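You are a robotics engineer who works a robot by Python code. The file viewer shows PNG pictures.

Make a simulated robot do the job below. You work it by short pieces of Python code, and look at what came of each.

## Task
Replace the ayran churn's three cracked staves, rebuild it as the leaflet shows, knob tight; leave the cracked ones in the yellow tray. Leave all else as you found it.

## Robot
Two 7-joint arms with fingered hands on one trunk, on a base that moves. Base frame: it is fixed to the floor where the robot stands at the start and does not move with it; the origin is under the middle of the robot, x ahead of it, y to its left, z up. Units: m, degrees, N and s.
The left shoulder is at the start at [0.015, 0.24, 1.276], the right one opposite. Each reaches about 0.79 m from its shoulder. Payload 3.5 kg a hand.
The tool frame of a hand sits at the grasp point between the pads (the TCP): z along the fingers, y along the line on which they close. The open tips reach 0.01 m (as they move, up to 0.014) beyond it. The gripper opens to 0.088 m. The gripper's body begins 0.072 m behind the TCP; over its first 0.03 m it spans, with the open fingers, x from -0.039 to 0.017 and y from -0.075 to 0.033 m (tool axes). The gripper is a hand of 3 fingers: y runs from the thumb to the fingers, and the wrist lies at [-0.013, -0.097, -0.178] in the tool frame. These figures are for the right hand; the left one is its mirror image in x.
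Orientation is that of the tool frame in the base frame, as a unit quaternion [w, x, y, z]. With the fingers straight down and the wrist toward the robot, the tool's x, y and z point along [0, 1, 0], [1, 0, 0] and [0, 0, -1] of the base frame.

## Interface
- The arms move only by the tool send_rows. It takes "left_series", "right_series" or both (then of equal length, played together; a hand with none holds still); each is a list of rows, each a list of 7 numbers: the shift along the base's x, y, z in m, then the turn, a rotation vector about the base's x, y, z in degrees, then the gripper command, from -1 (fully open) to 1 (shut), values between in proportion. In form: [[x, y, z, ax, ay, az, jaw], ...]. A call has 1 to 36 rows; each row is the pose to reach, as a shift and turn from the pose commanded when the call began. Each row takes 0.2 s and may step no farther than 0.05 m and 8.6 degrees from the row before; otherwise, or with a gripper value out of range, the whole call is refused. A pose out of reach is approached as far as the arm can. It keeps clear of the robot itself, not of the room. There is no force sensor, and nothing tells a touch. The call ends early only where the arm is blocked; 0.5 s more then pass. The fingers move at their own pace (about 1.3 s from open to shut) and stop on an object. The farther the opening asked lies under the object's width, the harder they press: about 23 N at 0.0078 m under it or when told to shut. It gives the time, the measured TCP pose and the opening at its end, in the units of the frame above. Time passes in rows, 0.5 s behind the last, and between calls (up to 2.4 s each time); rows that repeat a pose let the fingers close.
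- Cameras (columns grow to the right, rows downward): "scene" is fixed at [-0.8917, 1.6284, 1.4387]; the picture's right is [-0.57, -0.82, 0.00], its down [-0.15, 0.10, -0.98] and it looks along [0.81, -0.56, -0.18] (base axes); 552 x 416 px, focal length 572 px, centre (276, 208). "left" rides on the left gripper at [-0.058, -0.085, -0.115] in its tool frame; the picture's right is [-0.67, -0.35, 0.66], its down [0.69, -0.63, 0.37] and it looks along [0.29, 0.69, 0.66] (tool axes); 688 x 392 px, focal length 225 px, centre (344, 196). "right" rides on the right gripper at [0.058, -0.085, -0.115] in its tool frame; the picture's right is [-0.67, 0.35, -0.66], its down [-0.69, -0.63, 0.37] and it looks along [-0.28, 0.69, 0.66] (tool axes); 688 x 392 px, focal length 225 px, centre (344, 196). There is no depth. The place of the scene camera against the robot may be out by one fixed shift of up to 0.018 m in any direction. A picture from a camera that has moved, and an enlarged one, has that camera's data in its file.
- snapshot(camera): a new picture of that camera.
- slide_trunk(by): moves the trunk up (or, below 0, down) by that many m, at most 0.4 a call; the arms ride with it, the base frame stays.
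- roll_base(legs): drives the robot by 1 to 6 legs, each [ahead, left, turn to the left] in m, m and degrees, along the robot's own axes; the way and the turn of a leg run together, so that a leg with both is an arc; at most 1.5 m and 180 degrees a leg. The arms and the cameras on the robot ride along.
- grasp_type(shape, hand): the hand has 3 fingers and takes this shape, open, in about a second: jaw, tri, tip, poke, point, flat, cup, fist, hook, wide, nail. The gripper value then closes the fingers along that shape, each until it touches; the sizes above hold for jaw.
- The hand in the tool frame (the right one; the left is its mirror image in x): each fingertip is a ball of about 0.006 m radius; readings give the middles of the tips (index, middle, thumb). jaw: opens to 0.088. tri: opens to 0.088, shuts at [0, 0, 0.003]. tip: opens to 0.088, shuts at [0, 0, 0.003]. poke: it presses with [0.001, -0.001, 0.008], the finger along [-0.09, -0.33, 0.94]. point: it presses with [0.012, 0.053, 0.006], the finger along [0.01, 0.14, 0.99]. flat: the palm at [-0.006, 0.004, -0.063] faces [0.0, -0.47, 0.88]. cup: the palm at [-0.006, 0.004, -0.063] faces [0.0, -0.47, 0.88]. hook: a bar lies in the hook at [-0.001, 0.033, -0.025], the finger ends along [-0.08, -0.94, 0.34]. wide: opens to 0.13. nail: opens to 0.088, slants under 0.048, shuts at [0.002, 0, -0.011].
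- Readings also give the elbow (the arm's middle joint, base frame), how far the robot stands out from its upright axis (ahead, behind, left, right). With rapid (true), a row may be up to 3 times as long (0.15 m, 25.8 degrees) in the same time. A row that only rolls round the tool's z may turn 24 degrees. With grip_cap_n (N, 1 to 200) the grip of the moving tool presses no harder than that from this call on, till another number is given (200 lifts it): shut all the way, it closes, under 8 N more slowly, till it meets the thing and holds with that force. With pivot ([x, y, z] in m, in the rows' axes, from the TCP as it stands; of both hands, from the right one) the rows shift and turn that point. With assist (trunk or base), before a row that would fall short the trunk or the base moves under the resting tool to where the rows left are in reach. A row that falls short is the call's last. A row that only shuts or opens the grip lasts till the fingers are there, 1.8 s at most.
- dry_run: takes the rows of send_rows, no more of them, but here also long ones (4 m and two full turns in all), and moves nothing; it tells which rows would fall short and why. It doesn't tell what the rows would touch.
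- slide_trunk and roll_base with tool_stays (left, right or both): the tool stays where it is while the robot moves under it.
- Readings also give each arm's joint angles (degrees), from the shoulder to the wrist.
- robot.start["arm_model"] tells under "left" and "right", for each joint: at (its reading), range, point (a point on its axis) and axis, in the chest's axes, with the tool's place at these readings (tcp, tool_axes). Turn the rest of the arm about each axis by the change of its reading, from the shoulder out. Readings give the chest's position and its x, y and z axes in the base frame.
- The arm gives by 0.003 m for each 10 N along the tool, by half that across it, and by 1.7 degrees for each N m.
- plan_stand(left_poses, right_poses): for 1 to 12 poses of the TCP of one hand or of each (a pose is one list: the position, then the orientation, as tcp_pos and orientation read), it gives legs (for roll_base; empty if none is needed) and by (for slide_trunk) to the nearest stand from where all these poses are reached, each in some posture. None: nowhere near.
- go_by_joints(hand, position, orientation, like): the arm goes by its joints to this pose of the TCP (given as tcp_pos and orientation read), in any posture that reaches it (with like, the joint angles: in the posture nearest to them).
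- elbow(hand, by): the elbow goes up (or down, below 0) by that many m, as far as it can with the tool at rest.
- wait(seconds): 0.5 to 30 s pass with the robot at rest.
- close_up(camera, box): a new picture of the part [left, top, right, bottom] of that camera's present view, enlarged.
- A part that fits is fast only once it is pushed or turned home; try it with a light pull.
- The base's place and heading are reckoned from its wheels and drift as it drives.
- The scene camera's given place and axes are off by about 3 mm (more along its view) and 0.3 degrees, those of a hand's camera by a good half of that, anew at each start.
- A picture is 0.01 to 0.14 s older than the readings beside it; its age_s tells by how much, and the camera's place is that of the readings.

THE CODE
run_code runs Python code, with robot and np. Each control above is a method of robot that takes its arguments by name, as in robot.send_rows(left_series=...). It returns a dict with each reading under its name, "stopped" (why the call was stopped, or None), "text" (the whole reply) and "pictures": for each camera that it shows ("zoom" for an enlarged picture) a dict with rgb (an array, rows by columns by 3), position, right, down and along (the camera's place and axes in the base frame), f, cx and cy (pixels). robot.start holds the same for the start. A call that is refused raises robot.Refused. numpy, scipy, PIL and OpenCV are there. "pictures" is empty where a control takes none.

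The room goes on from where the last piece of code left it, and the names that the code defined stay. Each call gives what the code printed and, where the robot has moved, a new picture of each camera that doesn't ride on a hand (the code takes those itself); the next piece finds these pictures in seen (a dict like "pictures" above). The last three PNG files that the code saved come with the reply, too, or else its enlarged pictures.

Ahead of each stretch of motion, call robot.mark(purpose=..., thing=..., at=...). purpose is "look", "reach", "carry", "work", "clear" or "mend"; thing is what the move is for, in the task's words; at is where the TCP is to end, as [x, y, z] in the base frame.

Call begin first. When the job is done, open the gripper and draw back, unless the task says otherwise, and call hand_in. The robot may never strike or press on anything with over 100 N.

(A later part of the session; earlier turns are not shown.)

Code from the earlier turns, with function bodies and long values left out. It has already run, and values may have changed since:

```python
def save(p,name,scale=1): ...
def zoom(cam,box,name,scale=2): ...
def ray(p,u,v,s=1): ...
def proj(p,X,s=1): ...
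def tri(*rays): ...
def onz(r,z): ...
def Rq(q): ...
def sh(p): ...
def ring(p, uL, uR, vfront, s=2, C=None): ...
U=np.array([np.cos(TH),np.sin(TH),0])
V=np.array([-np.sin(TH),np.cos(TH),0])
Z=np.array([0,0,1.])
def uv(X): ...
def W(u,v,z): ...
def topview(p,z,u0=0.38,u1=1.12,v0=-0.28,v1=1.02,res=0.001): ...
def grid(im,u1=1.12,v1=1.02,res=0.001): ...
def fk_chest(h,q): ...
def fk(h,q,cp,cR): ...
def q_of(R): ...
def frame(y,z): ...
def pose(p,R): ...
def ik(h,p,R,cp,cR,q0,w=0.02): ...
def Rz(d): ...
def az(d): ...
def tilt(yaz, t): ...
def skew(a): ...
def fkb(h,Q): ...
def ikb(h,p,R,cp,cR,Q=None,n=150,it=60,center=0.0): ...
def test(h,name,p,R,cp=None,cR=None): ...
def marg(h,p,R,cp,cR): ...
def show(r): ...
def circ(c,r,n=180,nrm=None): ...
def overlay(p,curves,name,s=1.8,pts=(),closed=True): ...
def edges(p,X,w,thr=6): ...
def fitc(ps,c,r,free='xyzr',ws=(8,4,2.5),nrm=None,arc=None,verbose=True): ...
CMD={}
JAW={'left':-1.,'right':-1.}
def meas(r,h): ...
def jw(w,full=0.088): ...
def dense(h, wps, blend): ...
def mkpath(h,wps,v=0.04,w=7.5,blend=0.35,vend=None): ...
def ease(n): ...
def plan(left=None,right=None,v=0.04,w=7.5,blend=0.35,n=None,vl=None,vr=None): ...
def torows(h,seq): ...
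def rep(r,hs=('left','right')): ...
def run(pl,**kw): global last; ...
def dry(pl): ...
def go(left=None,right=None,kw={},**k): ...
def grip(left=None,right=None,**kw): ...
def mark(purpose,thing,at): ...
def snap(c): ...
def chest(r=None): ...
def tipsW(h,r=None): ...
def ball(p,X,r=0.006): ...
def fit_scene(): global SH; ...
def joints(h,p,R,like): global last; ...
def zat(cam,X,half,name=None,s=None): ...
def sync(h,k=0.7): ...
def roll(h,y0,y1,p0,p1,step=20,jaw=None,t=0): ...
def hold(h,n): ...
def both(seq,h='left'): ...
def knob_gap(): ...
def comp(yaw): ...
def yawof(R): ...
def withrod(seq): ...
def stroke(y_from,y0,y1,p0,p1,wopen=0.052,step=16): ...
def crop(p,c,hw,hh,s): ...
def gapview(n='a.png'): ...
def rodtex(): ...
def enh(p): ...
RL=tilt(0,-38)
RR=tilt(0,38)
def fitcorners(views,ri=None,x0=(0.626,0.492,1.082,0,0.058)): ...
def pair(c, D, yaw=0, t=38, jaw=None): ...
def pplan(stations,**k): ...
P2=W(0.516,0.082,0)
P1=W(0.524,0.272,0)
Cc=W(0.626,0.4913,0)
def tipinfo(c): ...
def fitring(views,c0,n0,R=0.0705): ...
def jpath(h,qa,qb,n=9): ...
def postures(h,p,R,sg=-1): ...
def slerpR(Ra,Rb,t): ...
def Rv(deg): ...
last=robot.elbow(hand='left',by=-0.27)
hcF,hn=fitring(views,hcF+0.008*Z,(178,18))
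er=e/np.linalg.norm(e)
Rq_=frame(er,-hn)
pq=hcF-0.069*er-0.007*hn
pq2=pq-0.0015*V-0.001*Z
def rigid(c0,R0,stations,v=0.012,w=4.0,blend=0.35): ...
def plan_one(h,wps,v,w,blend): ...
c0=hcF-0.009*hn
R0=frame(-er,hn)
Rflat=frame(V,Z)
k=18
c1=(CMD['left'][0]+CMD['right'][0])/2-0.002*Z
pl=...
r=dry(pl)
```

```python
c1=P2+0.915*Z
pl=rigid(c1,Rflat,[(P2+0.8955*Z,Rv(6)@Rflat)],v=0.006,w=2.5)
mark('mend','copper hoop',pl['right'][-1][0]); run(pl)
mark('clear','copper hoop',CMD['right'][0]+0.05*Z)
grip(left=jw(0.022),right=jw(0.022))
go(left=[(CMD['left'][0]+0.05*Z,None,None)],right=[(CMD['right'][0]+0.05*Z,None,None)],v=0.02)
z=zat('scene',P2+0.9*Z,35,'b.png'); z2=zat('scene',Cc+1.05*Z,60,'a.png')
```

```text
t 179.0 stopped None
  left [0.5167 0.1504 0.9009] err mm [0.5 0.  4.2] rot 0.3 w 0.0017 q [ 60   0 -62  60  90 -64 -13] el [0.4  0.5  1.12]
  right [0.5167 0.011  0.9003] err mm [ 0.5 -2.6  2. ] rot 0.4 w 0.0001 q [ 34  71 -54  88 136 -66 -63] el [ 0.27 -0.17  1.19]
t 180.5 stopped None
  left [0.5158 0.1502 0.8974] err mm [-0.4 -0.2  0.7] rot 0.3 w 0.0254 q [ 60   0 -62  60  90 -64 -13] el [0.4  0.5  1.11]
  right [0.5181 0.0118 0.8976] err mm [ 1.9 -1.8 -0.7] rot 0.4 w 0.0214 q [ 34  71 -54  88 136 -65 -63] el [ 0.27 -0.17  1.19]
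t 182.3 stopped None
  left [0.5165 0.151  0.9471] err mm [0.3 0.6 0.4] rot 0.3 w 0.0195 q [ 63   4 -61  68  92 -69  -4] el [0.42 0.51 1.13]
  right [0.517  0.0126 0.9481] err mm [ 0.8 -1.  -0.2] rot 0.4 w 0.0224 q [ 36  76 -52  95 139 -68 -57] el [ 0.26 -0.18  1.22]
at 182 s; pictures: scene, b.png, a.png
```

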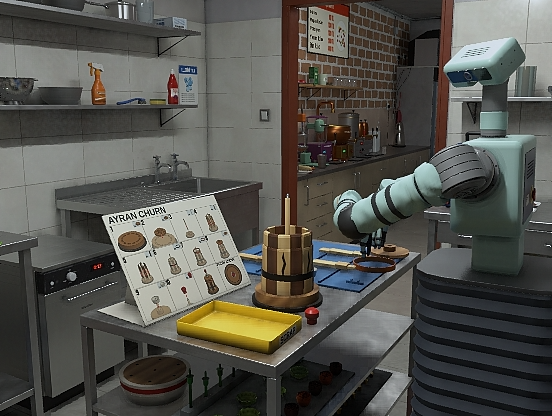

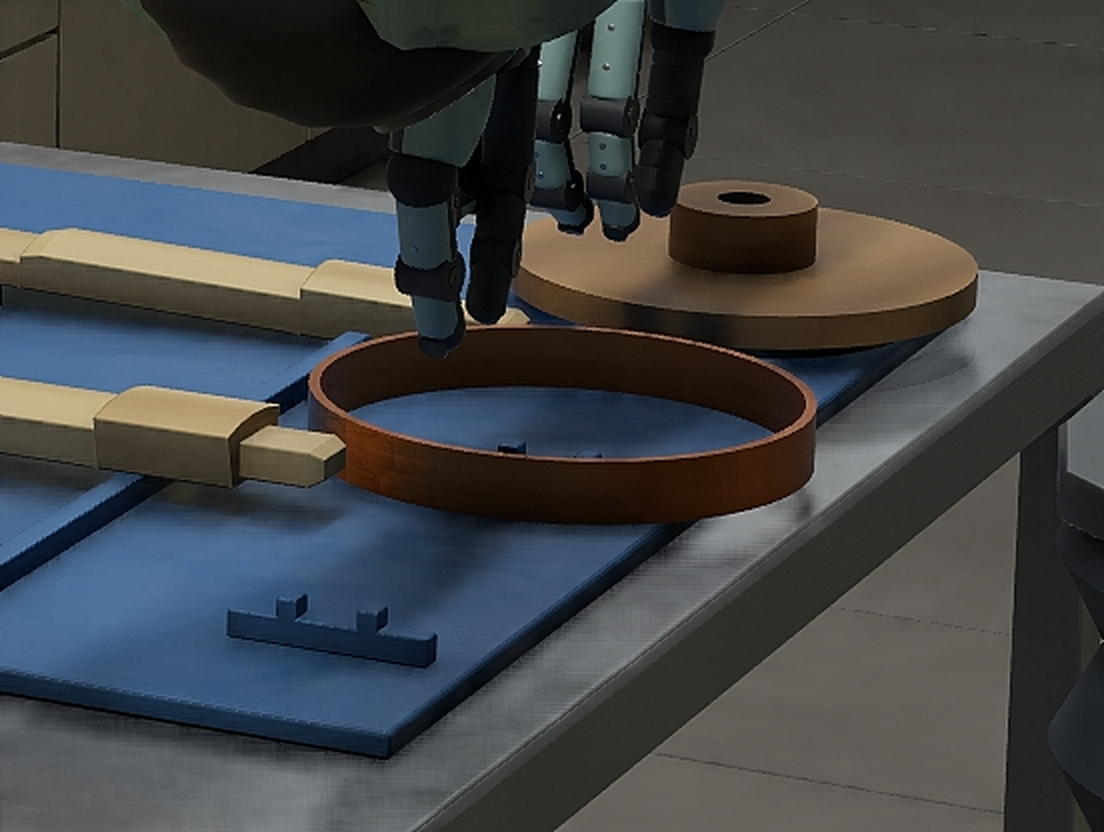

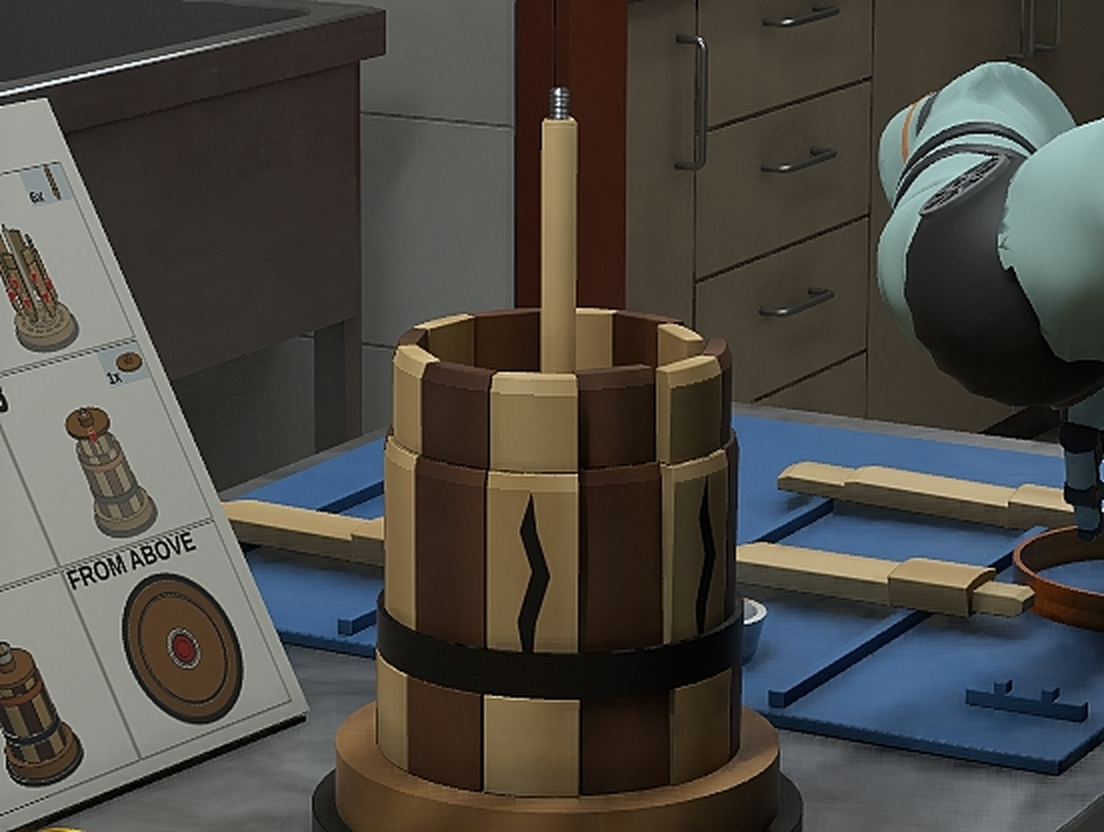

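```python
hb=W(0.6255,0.4913,0.9715)
L=[(W(0.50,0.20,1.08),tilt(-70,0),None),(W(0.49,0.40,1.16),tilt(-40,-15),jw(0.044)),(W(0.52,0.60,1.12),tilt(-10,-32),None),(hb+0.125*V+0.04*Z-0.01*U,RL,None),(hb+0.098*V+0.003*Z,RL,None)]
Rr=[(W(0.52,0.03,1.02),tilt(75,5),None),(W(0.56,0.18,1.06),tilt(30,28),jw(0.044)),(hb-0.135*V+0.04*Z,RR,None),(hb-0.098*V+0.003*Z,RR,None)]
r=dry(plan(left=L,right=Rr))
if 'every row' in r['text']:
    mark('reach','black hoop',hb-0.098*V)
    last=robot.grasp_type(shape='tip',hand='right'); JAW['right']=-1.
    run(plan(left=L,right=Rr))
    gL=zat('left',Cc+0.98*Z,170,'a.png'); gR=zat('right',Cc+0.98*Z,170,'b.png')
```

```text
dry 20 every row is in reach
left fingertips at the last pose, as now bent (base frame): [[0.323, 0.809, 0.972], [0.29, 0.83, 1.002], [0.292, 0.794, 0.973]]
right fingertips at the last pose, as now bent (base frame): [[0.406, 0.638, 0.975], [0.41, 0.628, 0.967], [0.376, 0.618, 0.973]]
t 188.4 stopped None
  left [0.6265 0.5892 0.9743] err mm [ 1.  -0.1 -0.2] rot 0.2 w 0.0417 q [ 24  61 -30  97  90 -44  45] el [0.26 0.82 1.14]
  right [0.6256 0.3917 0.9736] err mm [ 0.1 -1.6 -0.9] rot 0.2 w 0.043 q [ 56  29 -67  94  42 -55 112] el [0.41 0.01 1.13]
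at 188 s; pictures: scene, a.png, b.png
```

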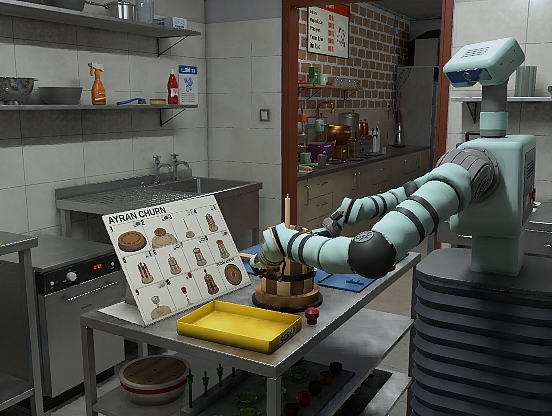

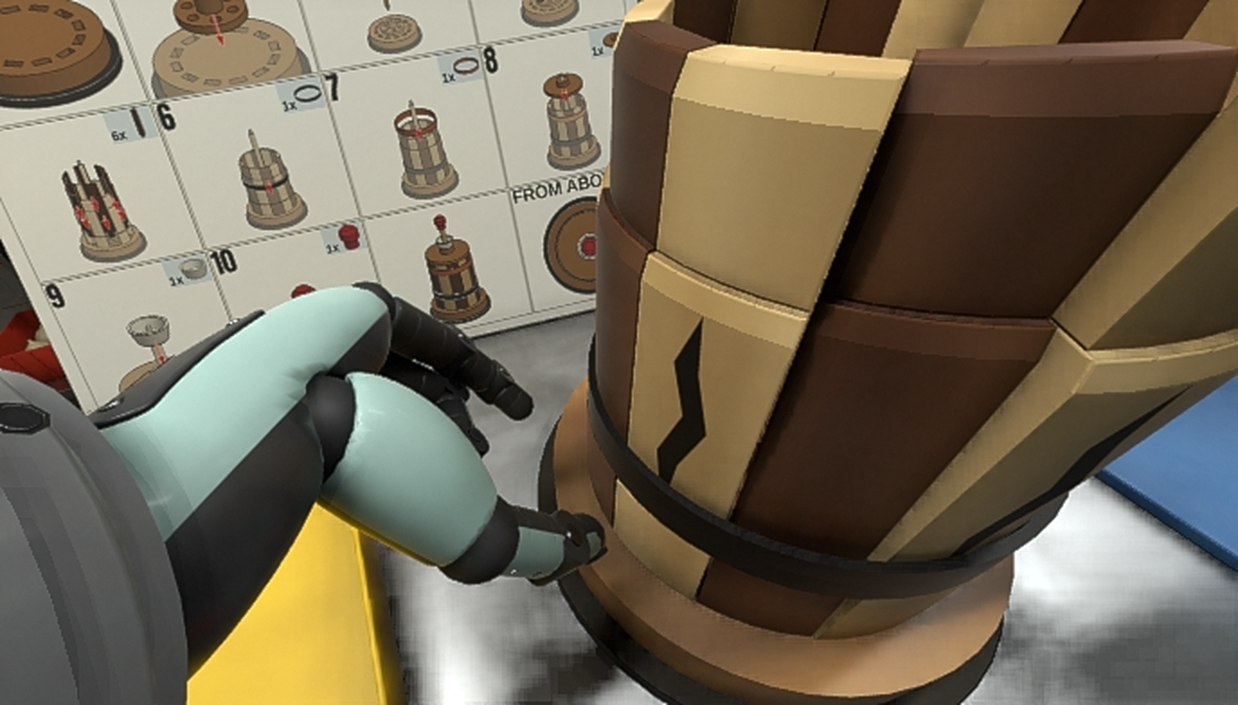

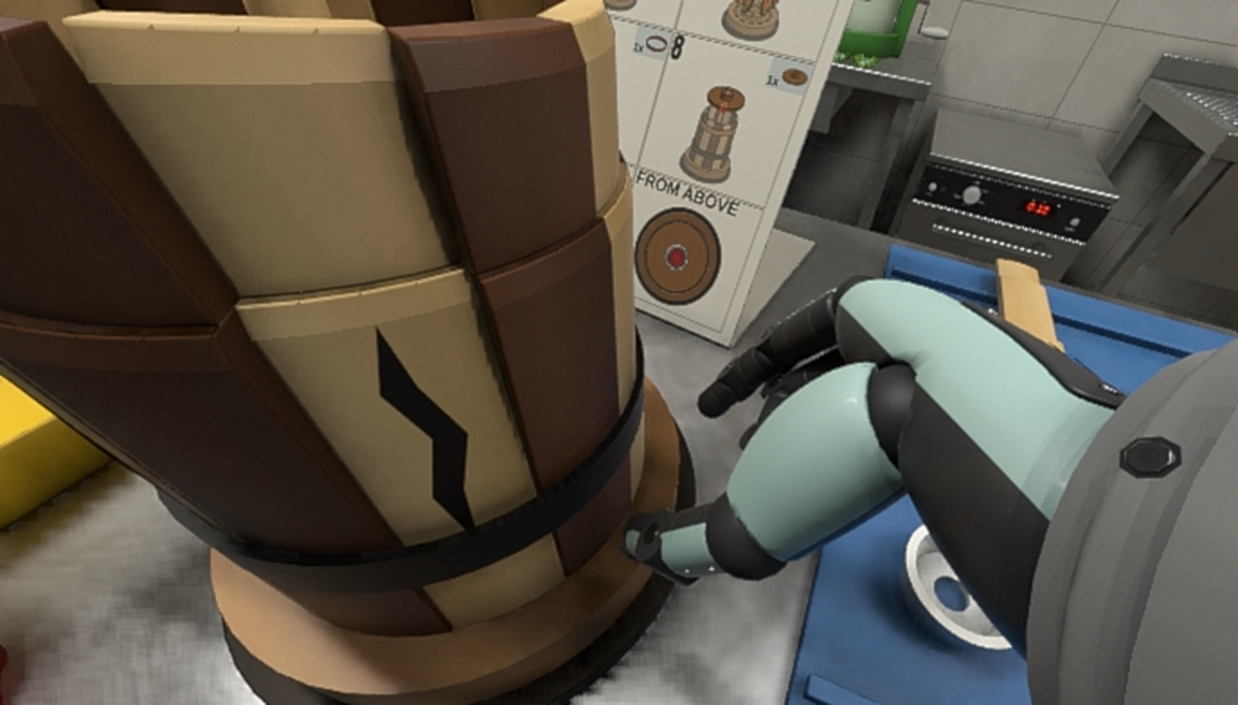

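```python
for p in (gL,gR): fitc([p],Cc+0.977*Z,0.074,free='z',ws=(6,3))
hb=W(0.625,0.4918,0.9718); Db=0.0702
mark('work','black hoop',hb-Db*V)
run(pplan([(hb,0.081),(hb,Db)],v=[0.01,0.004])); tipinfo(Cc)
mark('carry','black hoop',hb-Db*V+0.02*Z)
run(pplan([(hb+0.02*Z,Db)],v=0.005)); tipinfo(Cc)
gL=zat('left',Cc+1.0*Z,150,'a.png'); gR=zat('right',Cc+1.0*Z,150,'b.png')
```

```text
uv [0.626  0.4913 0.9773] r 0.0740 inl 40/81
  uv [0.626  0.4913 0.9717] r 0.0740 inl 31/67
t 190.0 stopped None
  left [0.6262 0.5652 0.973 ] err mm [1.2 3.2 1.2] rot 0.4 w 0.0439 q [ 25  59 -32  99  83 -44  52] el [0.27 0.81 1.13]
  right [0.6264 0.4175 0.9716] err mm [ 1.4 -4.1 -0.2] rot 0.4 w 0.0443 q [ 57  25 -66  90  41 -56 113] el [0.41 0.04 1.13]
left [(np.float64(0.0763), 0.9695, 0.0277), (np.float64(0.0794), 0.9704, -0.0284)] [-0.0001, 0.0275, 0.0043] [0.0018, -0.0286, 0.002]
right [(np.float64(0.0767), 0.9691, 0.0278), (np.float64(0.08), 0.9688, -0.0291)] [0.0002, 0.0273, 0.0035] [-0.0022, -0.0296, 0.0017]
t 191.5 stopped None
  left [0.6265 0.5648 0.992 ] err mm [1.5 2.8 0.2] rot 0.5 w 0.045 q [ 26  60 -30 101  84 -47  54] el [0.27 0.82 1.14]
  right [0.6272 0.4177 0.9915] err mm [ 2.2 -3.9 -0.3] rot 0.3 w 0.0371 q [ 59  26 -65  93  43 -59 114] el [0.41 0.03 1.13]
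left [(np.float64(0.0768), 0.9901, 0.0281), (np.float64(0.0792), 0.9899, -0.0295)] [-0.0004, 0.0276, 0.0026] [0.0012, -0.03, 0.0019]
right [(np.float64(0.077), 0.9878, 0.0259), (np.float64(0.0793), 0.9866, -0.022)] [-0.0015, 0.0246, 0.0036] [-0.0051, -0.0233, 0.0022]
at 192 s; pictures: scene, a.png, b.png
```

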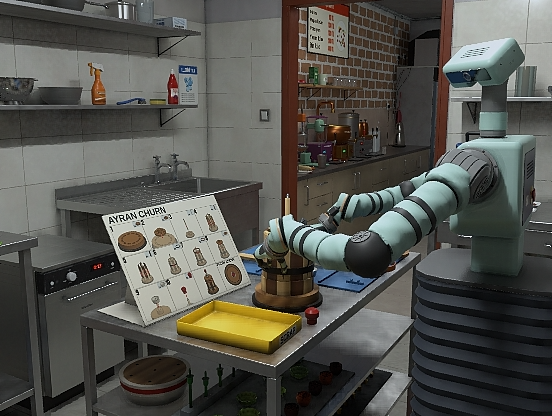

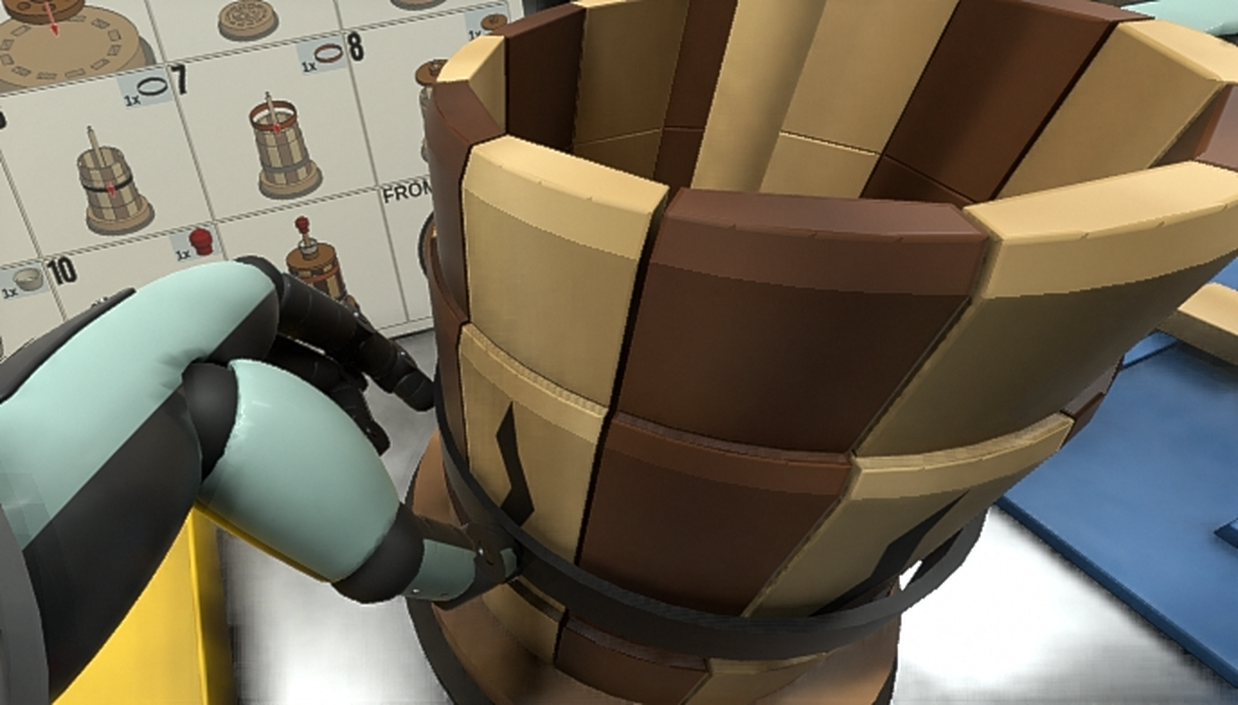

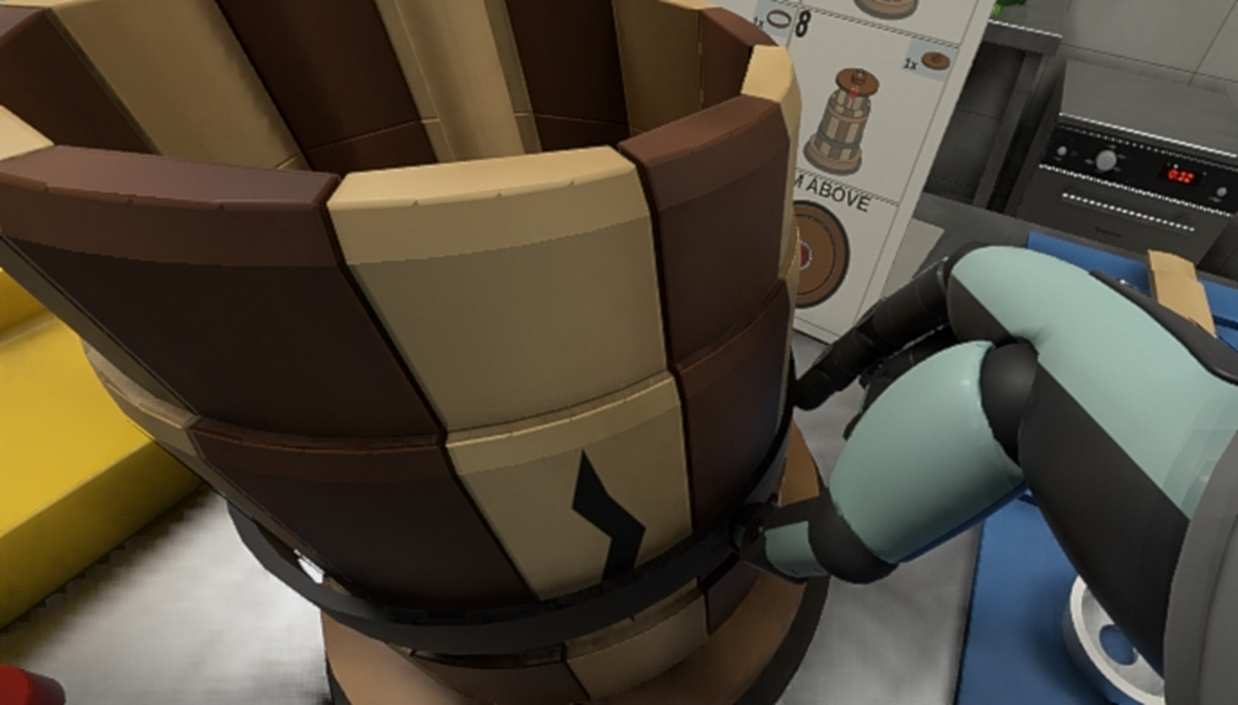

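```python
a1=zat('left',W(0.60,0.55,0.985),60,'a.png'); a2=zat('right',W(0.60,0.43,0.985),60,'b.png')
cur=[circ(Cc+0.9965*Z,0.074),circ(Cc+0.9785*Z,0.074),circ(Cc+0.918*Z,0.09),circ(Cc+0.958*Z,0.0735)]
overlay(a1,cur+[ball(a1,t) for t in tipsW('left')[[0,2]]],'a.png'); overlay(a2,cur+[ball(a2,t) for t in tipsW('right')[[0,2]]],'b.png')
z=zat('scene',Cc+0.98*Z,40,'c.png')
```

```text
at 192 s; pictures: a.png, b.png, c.png
```

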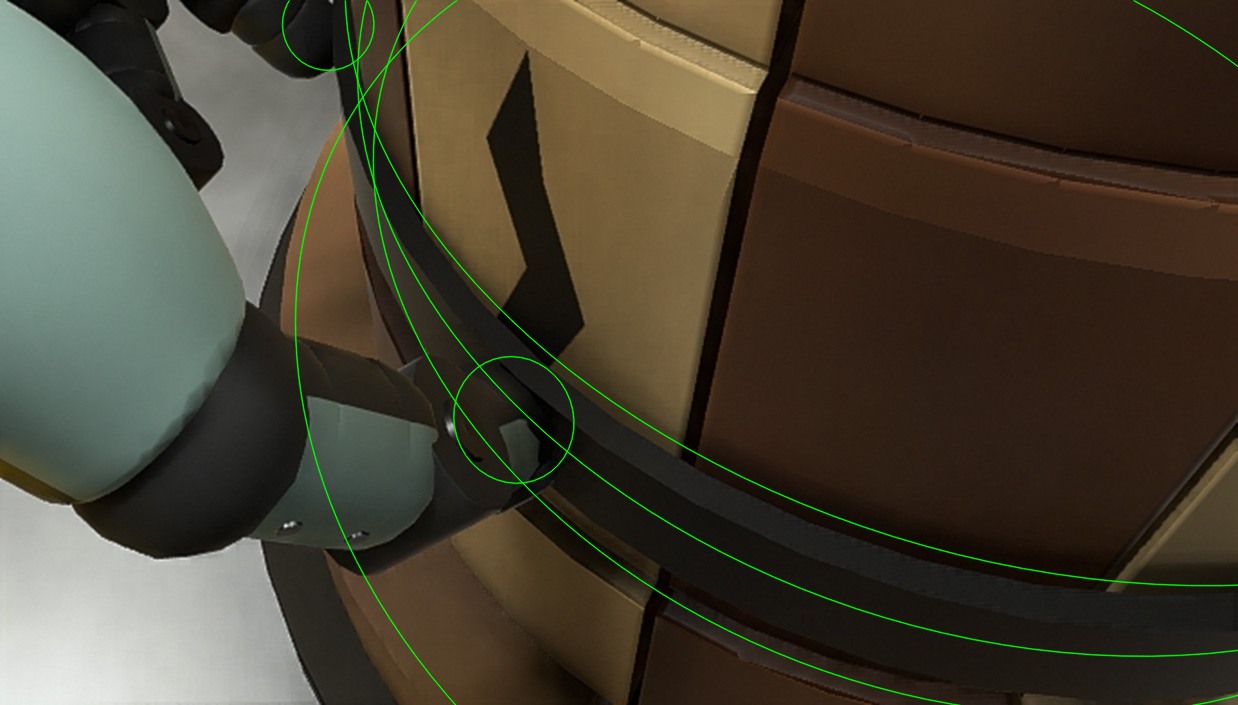

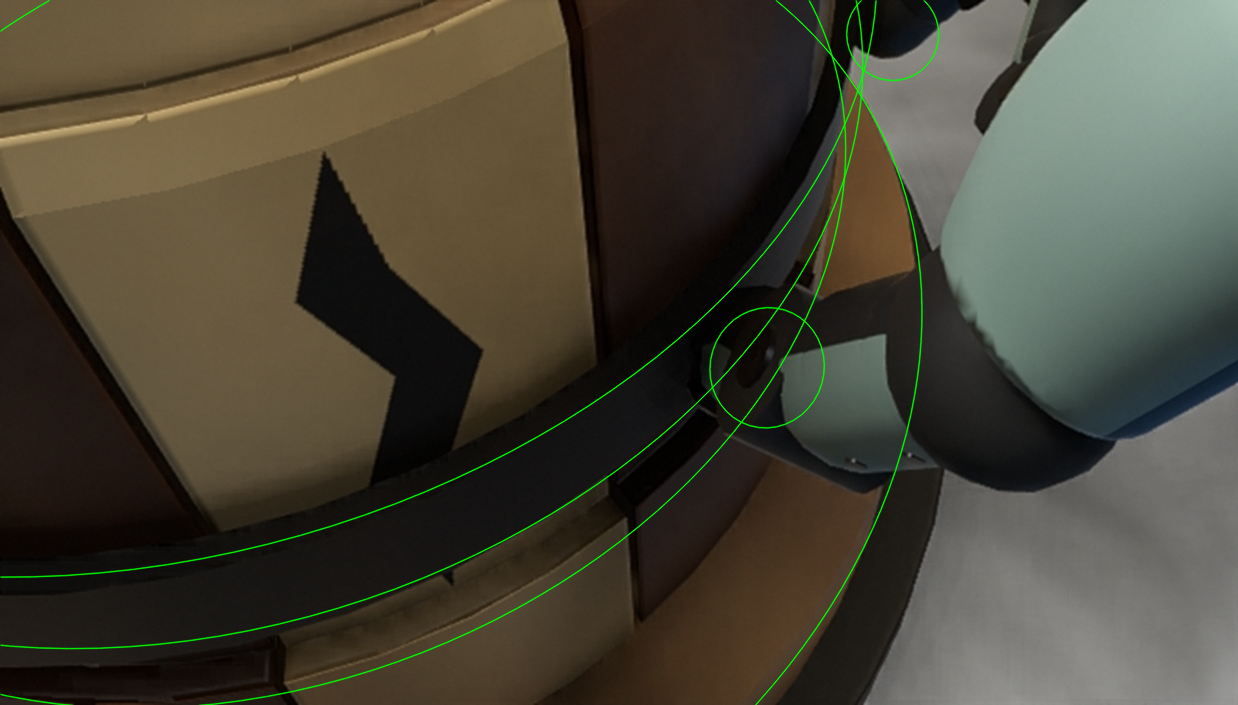

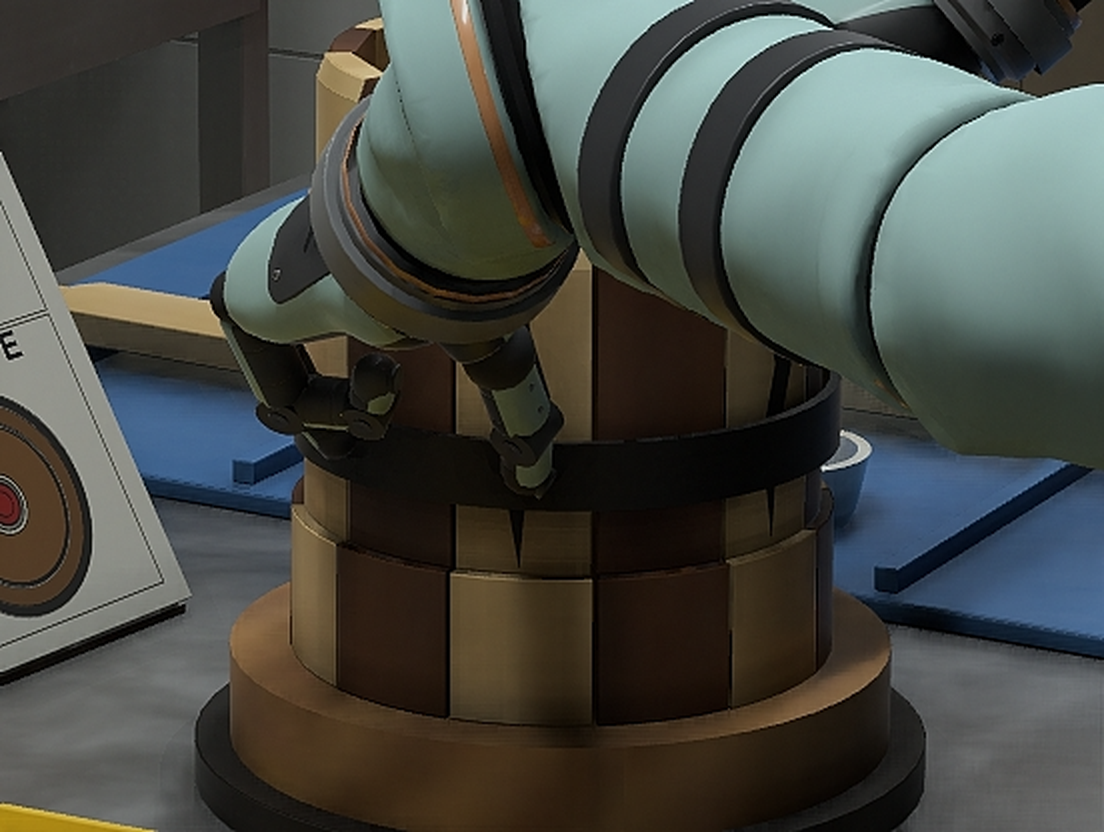

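```python
hb2=W(0.6268,0.4918,0)
mark('carry','black hoop',hb2+1.11*Z-Db*V)
run(pplan([(hb2+1.0*Z,Db),(hb2+1.115*Z,Db)],v=[0.006,0.011])); tipinfo(Cc)
gL=zat('left',Cc+1.08*Z,150,'a.png'); gR=zat('right',Cc+1.08*Z,150,'b.png')
```

```text
t 194.7 stopped None
  left [0.6272 0.5652 1.1158] err mm [0.4 3.2 0.8] rot 0.5 w 0.0436 q [ 36  70 -27 108  96 -58  66] el [0.29 0.84 1.21]
  right [0.6292 0.4178 1.1148] err mm [ 2.4 -3.8 -0.2] rot 0.3 w 0.0441 q [ 71  30 -60 100  62 -72 118] el [0.45 0.03 1.2 ]
left [(np.float64(0.0773), 1.1139, 0.0288), (np.float64(0.077), 1.1133, -0.0264)] [-0.0004, 0.0276, 0.0026] [0.0003, -0.0276, 0.0031]
right [(np.float64(0.0792), 1.1124, 0.0321), (np.float64(0.0799), 1.1104, -0.0247)] [-0.0006, 0.0289, 0.0026] [-0.0047, -0.0279, 0.0019]
at 195 s; pictures: scene, a.png, b.png
```

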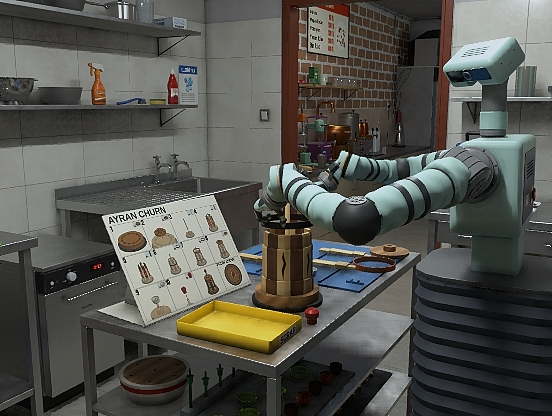

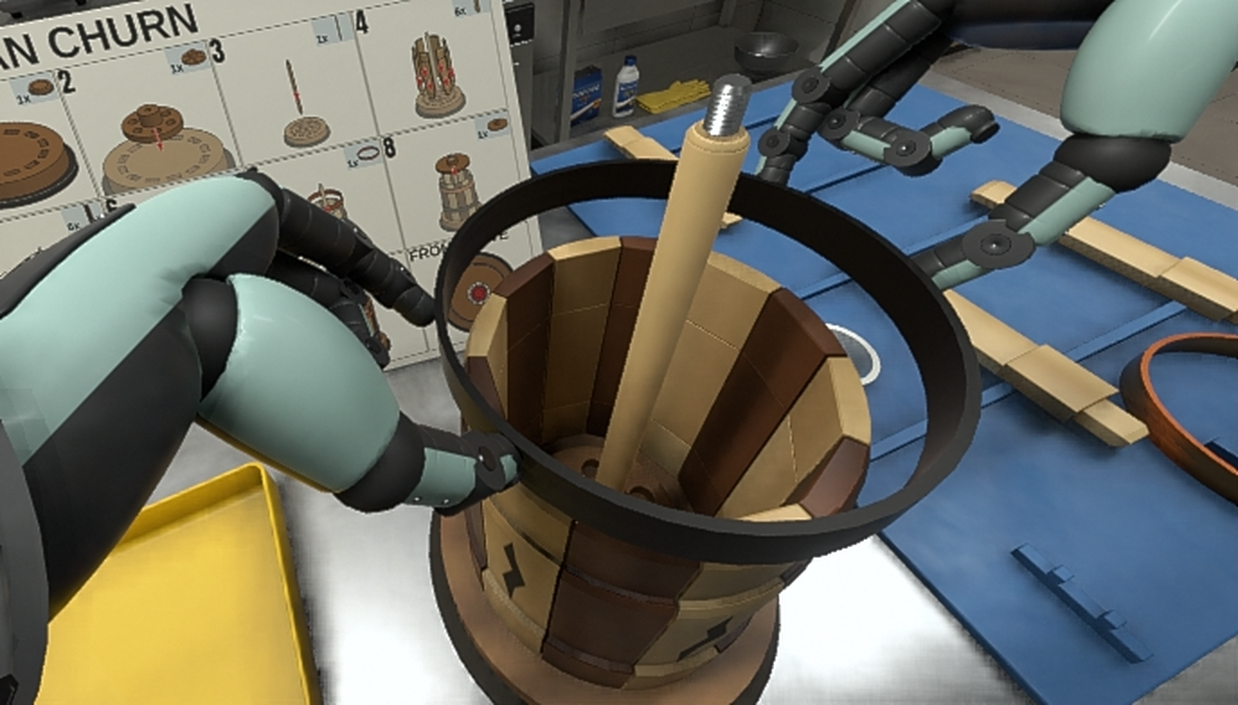

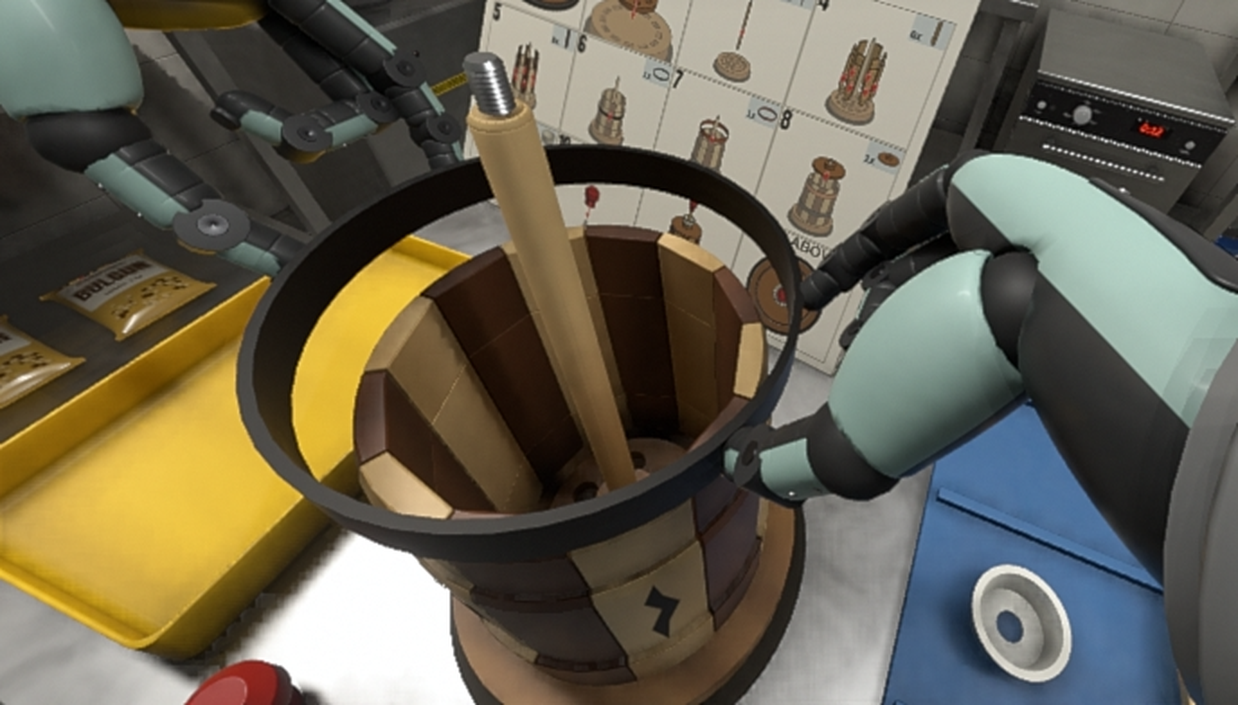

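```python
pl=pplan([(hb2+1.228*Z,Db),(W(0.585,0.385,1.222),Db,-2),(W(0.545,0.30,1.12),Db,-4),(P1+1.0*Z,Db,-4),(P1+0.915*Z,Db,-4)],v=0.015,blend=0.2); r=dry(pl)
if 'every row' in r['text']:
    mark('carry','black hoop',pl['right'][-1][0])
    k=16
    run({h:s[:k] for h,s in pl.items()}); cc=(CMD['left'][0]+CMD['right'][0])/2; tipinfo(cc)
    gL=zat('left',cc,150,'a.png')
```

```text
dry 40 every row is in reach
left fingertips at the last pose, as now bent (base frame): [[0.354, 0.547, 0.913], [0.313, 0.566, 0.942], [0.302, 0.527, 0.913]]
right fingertips at the last pose, as now bent (base frame): [[0.407, 0.418, 0.912], [0.389, 0.377, 0.943], [0.355, 0.394, 0.91]]
t 198.3 stopped None
  left [0.5882 0.4564 1.2193] err mm [1.  1.3 2.2] rot 0.4 w 0.0439 q [ 59  68 -35 121  95 -72  96] el [0.35 0.81 1.26]
  right [0.5857 0.3111 1.2172] err mm [ 3.3 -4.1 -0.1] rot 0.3 w 0.0446 q [ 74  53 -49 120  82 -81 122] el [ 0.41 -0.07  1.27]
left [(np.float64(0.0751), 1.2175, 0.031), (np.float64(0.0754), 1.2184, -0.0249)] [-0.0004, 0.0276, 0.0026] [-0.0003, -0.0283, 0.0014]
right [(np.float64(0.0797), 1.2148, 0.0299), (np.float64(0.0804), 1.2128, -0.027)] [-0.0006, 0.0289, 0.0026] [-0.0047, -0.0279, 0.0019]
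at 198 s; pictures: scene, a.png
```

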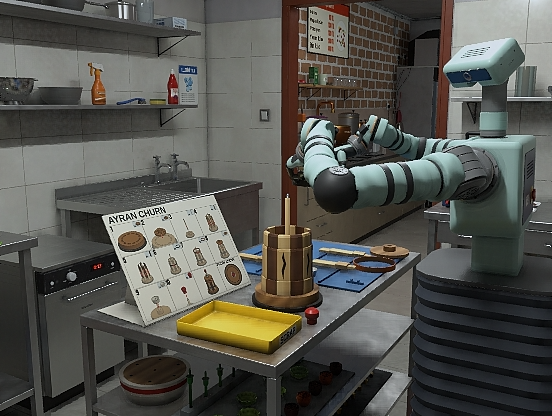

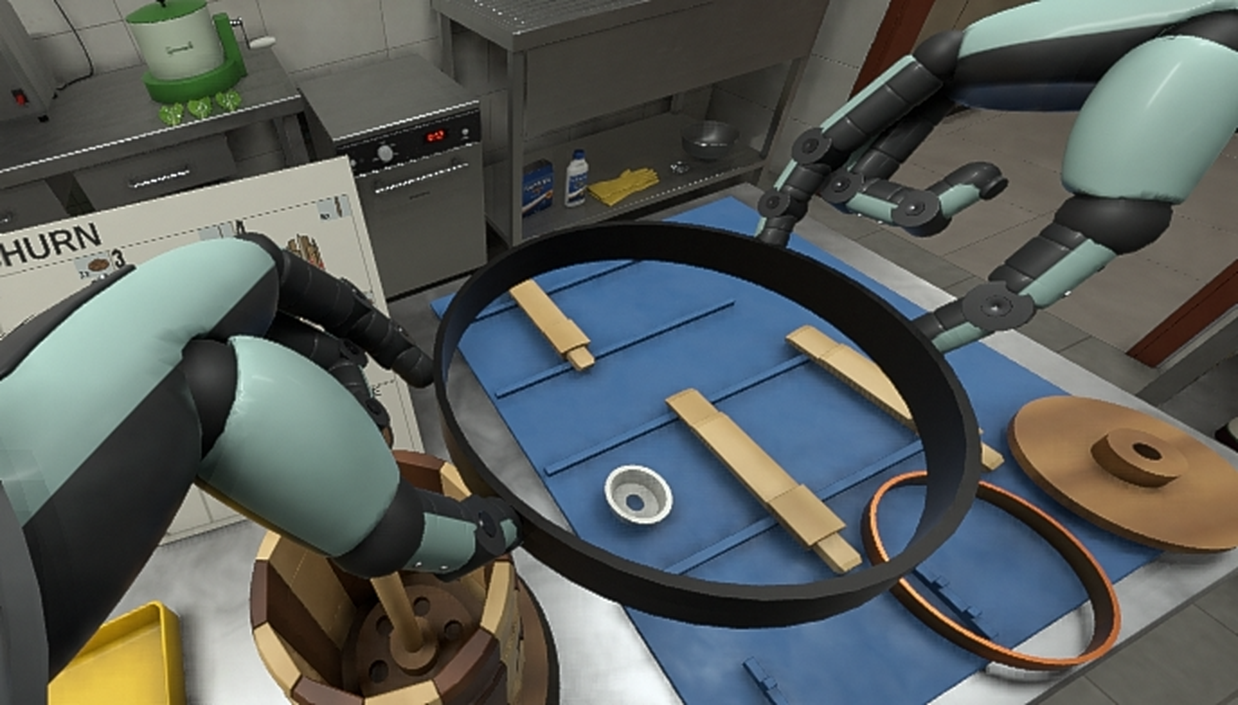

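```python
run({h:s[k:] for h,s in pl.items()}); tipinfo(P1)
gL=zat('left',P1+0.9*Z,150,'a.png'); gR=zat('right',P1+0.9*Z,150,'b.png'); z=zat('scene',P1+0.9*Z,40,'c.png')
```

```text
t 203.5 stopped None
  left [0.5306 0.3454 0.9165] err mm [1.7 3.4 1.5] rot 0.2 w 0.0434 q [ 31  39 -58 112  33 -54 100] el [0.3  0.72 1.06]
  right [0.5199 0.1976 0.9136] err mm [ 0.8 -4.4 -1.4] rot 0.6 w 0.0447 q [ 22  57 -53 119  28 -44 105] el [ 0.25 -0.14  1.11]
left [(np.float64(0.0775), 0.9147, 0.034), (np.float64(0.0769), 0.9134, -0.0217)] [-0.0004, 0.0276, 0.0026] [0.0007, -0.0283, 0.0034]
right [(np.float64(0.0795), 0.9112, 0.0248), (np.float64(0.0803), 0.9095, -0.0326)] [-0.0006, 0.0289, 0.0026] [-0.0035, -0.0285, 0.0025]
at 204 s; pictures: scene, a.png, b.png, c.png
```

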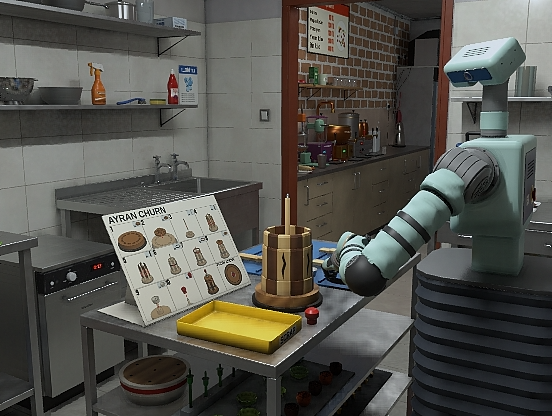

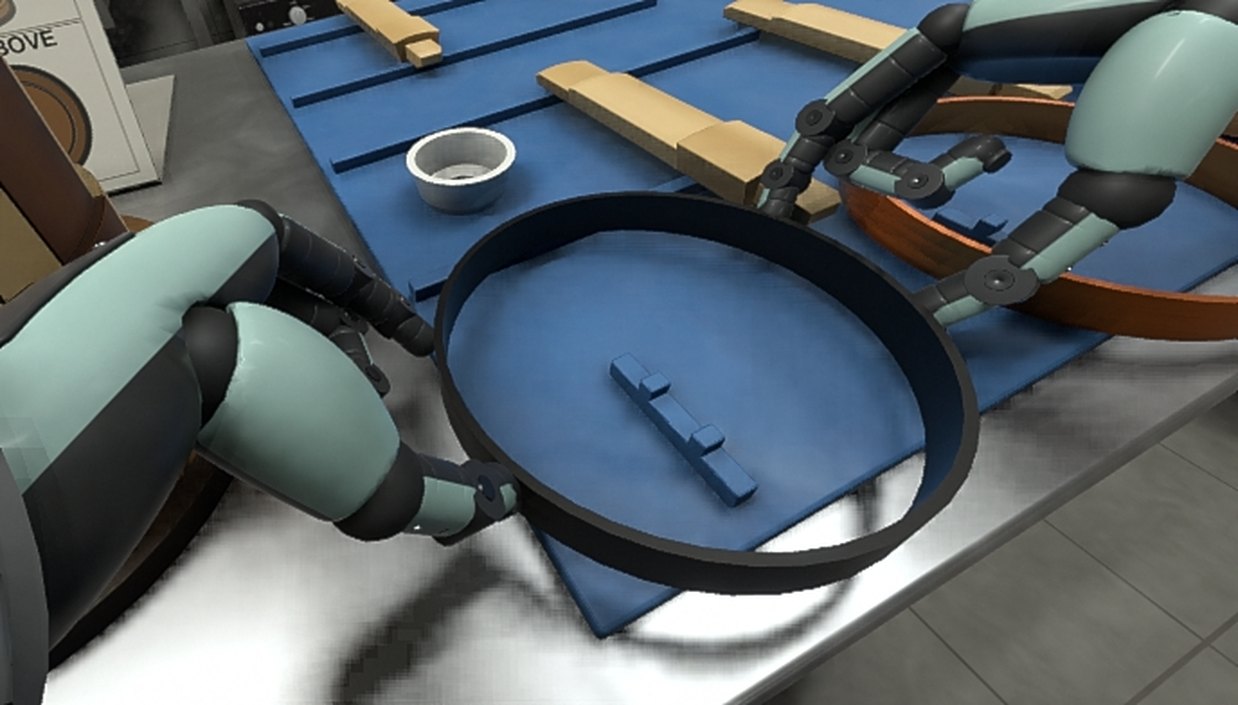

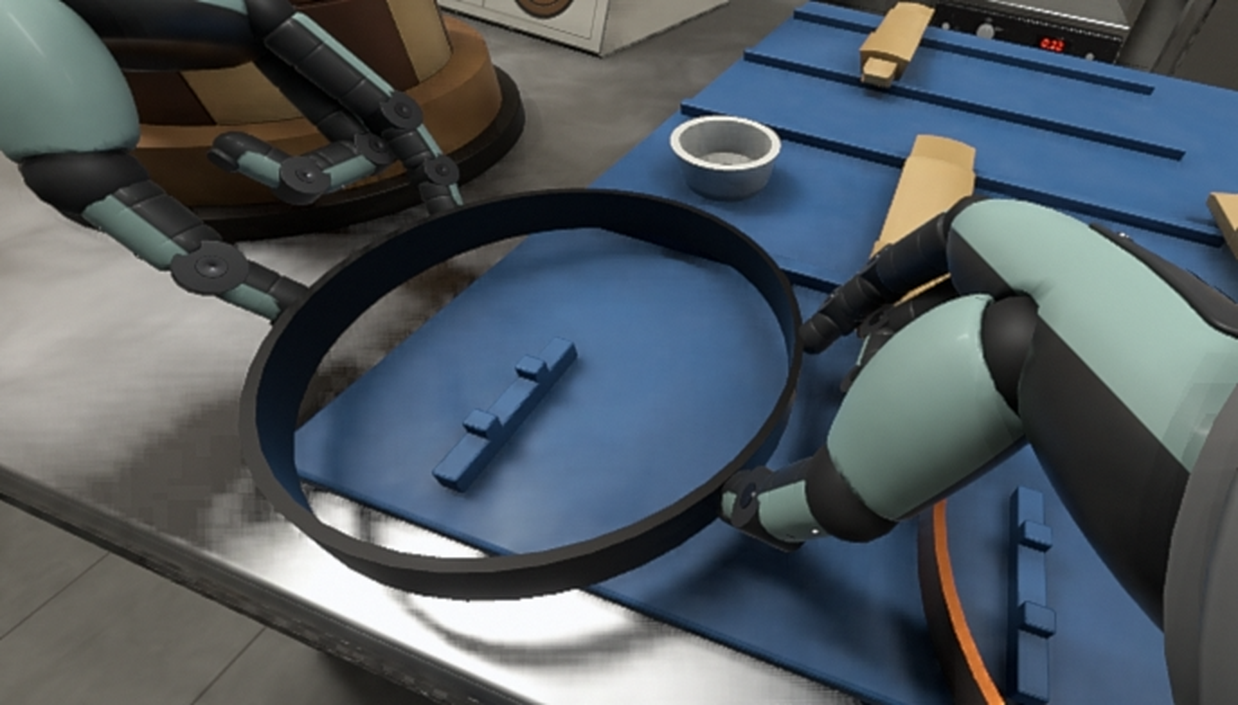

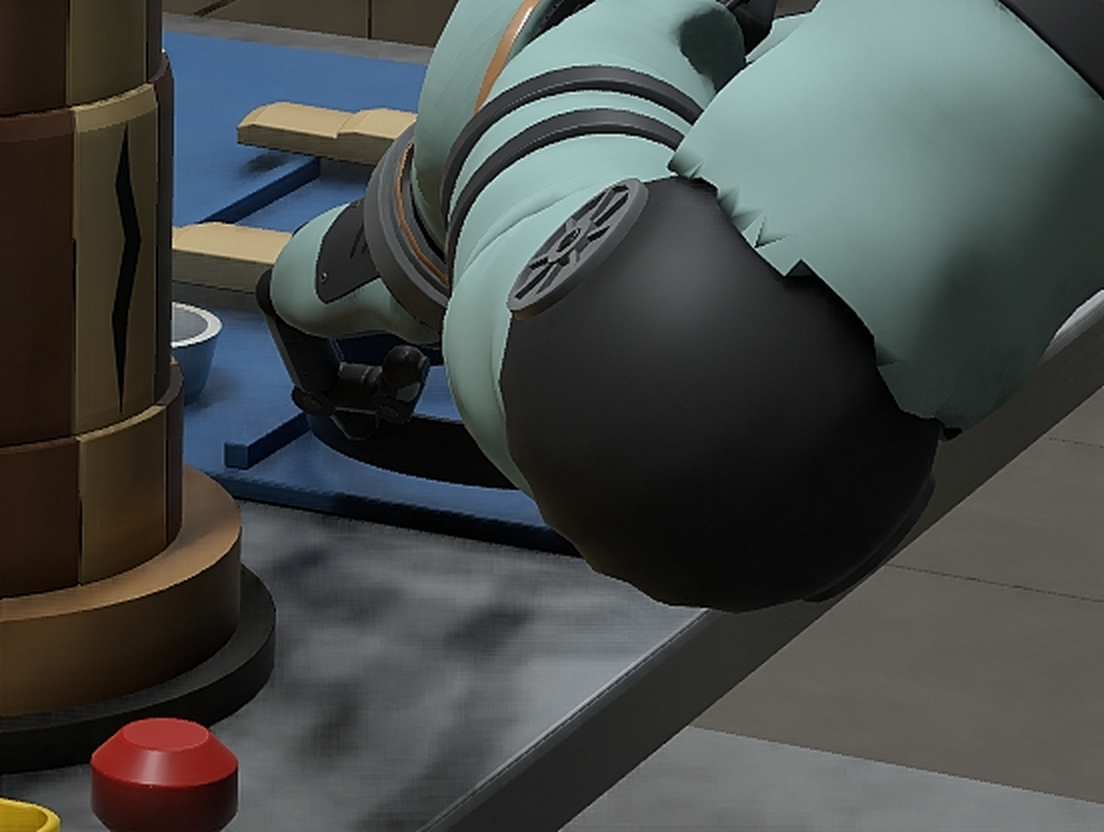

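```python
c,r_=fitc([gL,gR],P1+0.9205*Z,0.074,free='xyz',ws=(5,3,2))
print('rest top corner',[ (uv(X),e) for X,e in [tri(ray(gL,610,362,1.8),ray(gR,561,338,1.8))]])
print('mat corner',uv(onz(ray(gL,598,631,1.8),0.886)),uv(onz(ray(gL,598,631,1.8),0.888)))
print('rail left end top',uv(onz(ray(gL,413,290,1.8),0.893)),'rail via right cam',uv(onz(ray(gR,815,279,1.8),0.893)))
X,e=tri(ray(gL,333,163,1.8),ray(gR,683,106,1.8)); print('rail2 left end top',uv(X),e)
X,e=tri(ray(gL,248,39,1.8),ray(gR,797,4,1.8)); print('mat far left',uv(X),e)
```

```text
uv [0.5242 0.2719 0.9195] r 0.0740 inl 85/158
rest top corner [(array([0.5345, 0.2847, 0.8918]), [0.0004, 0.0004])]
mat corner [0.4714 0.3368 0.886 ] [0.4712 0.3373 0.888 ]
rail left end top [0.6032 0.3303 0.893 ] rail via right cam [0.6    0.2079 0.893 ]
rail2 left end top [0.7245 0.3285 0.8925] [0.0001, 0.0001]
mat far left [0.9765 0.331  0.8942] [0.001, 0.001]
at 204 s; pictures: none, as the robot has not moved
```

```python
P1=W(0.520,0.272,0); ZM=0.8862
mark('carry','black hoop',P1+0.899*Z-Db*V)
run(pplan([(P1+0.908*Z,Db,-4),(P1+0.899*Z,Db,-4)],v=0.005)); tipinfo(P1)
mark('clear','black hoop',P1+0.96*Z-0.1*V)
run(pplan([(P1+0.9*Z,0.081,-4),(P1+0.97*Z,0.095,-4)],v=[0.005,0.025],blend=0.2))
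gL=zat('left',P1+0.9*Z,170,'a.png'); gR=zat('right',P1+0.9*Z,170,'b.png')
cb,_=fitc([gL,gR],P1+(ZM+0.018)*Z,0.074,free='xyz',ws=(6,3,2))
```

```text
t 205.0 stopped None
  left [0.5255 0.3454 0.9021] err mm [0.6 3.4 3.1] rot 0.2 w 0.0451 q [ 29  38 -58 110  30 -51 100] el [0.3  0.72 1.06]
  right [0.5164 0.1963 0.9005] err mm [ 1.3 -5.7  1.5] rot 0.4 w 0.0444 q [ 20  56 -53 118  26 -42 104] el [ 0.24 -0.14  1.1 ]
left [(np.float64(0.0778), 0.9004, 0.0341), (np.float64(0.078), 0.9009, -0.0235)] [-0.0002, 0.0288, 0.0023] [0.0, -0.029, 0.0015]
right [(np.float64(0.0811), 0.8984, 0.0256), (np.float64(0.0816), 0.897, -0.0325)] [-0.0005, 0.0292, 0.0023] [-0.0032, -0.0289, 0.0019]
t 207.5 stopped None
  left [0.5263 0.3685 0.9704] err mm [-0.3  1.7  0.4] rot 0.2 w 0.0436 q [ 34  46 -54 121  42 -59 103] el [0.32 0.75 1.09]
  right [0.5135 0.1766 0.9695] err mm [ 0.2 -0.6 -0.5] rot 0.4 w 0.0438 q [ 25  67 -51 128  36 -45 108] el [ 0.25 -0.17  1.16]
  uv [0.5215 0.2731 0.9063] r 0.0740 inl 162/295
at 208 s; pictures: scene, a.png, b.png
```

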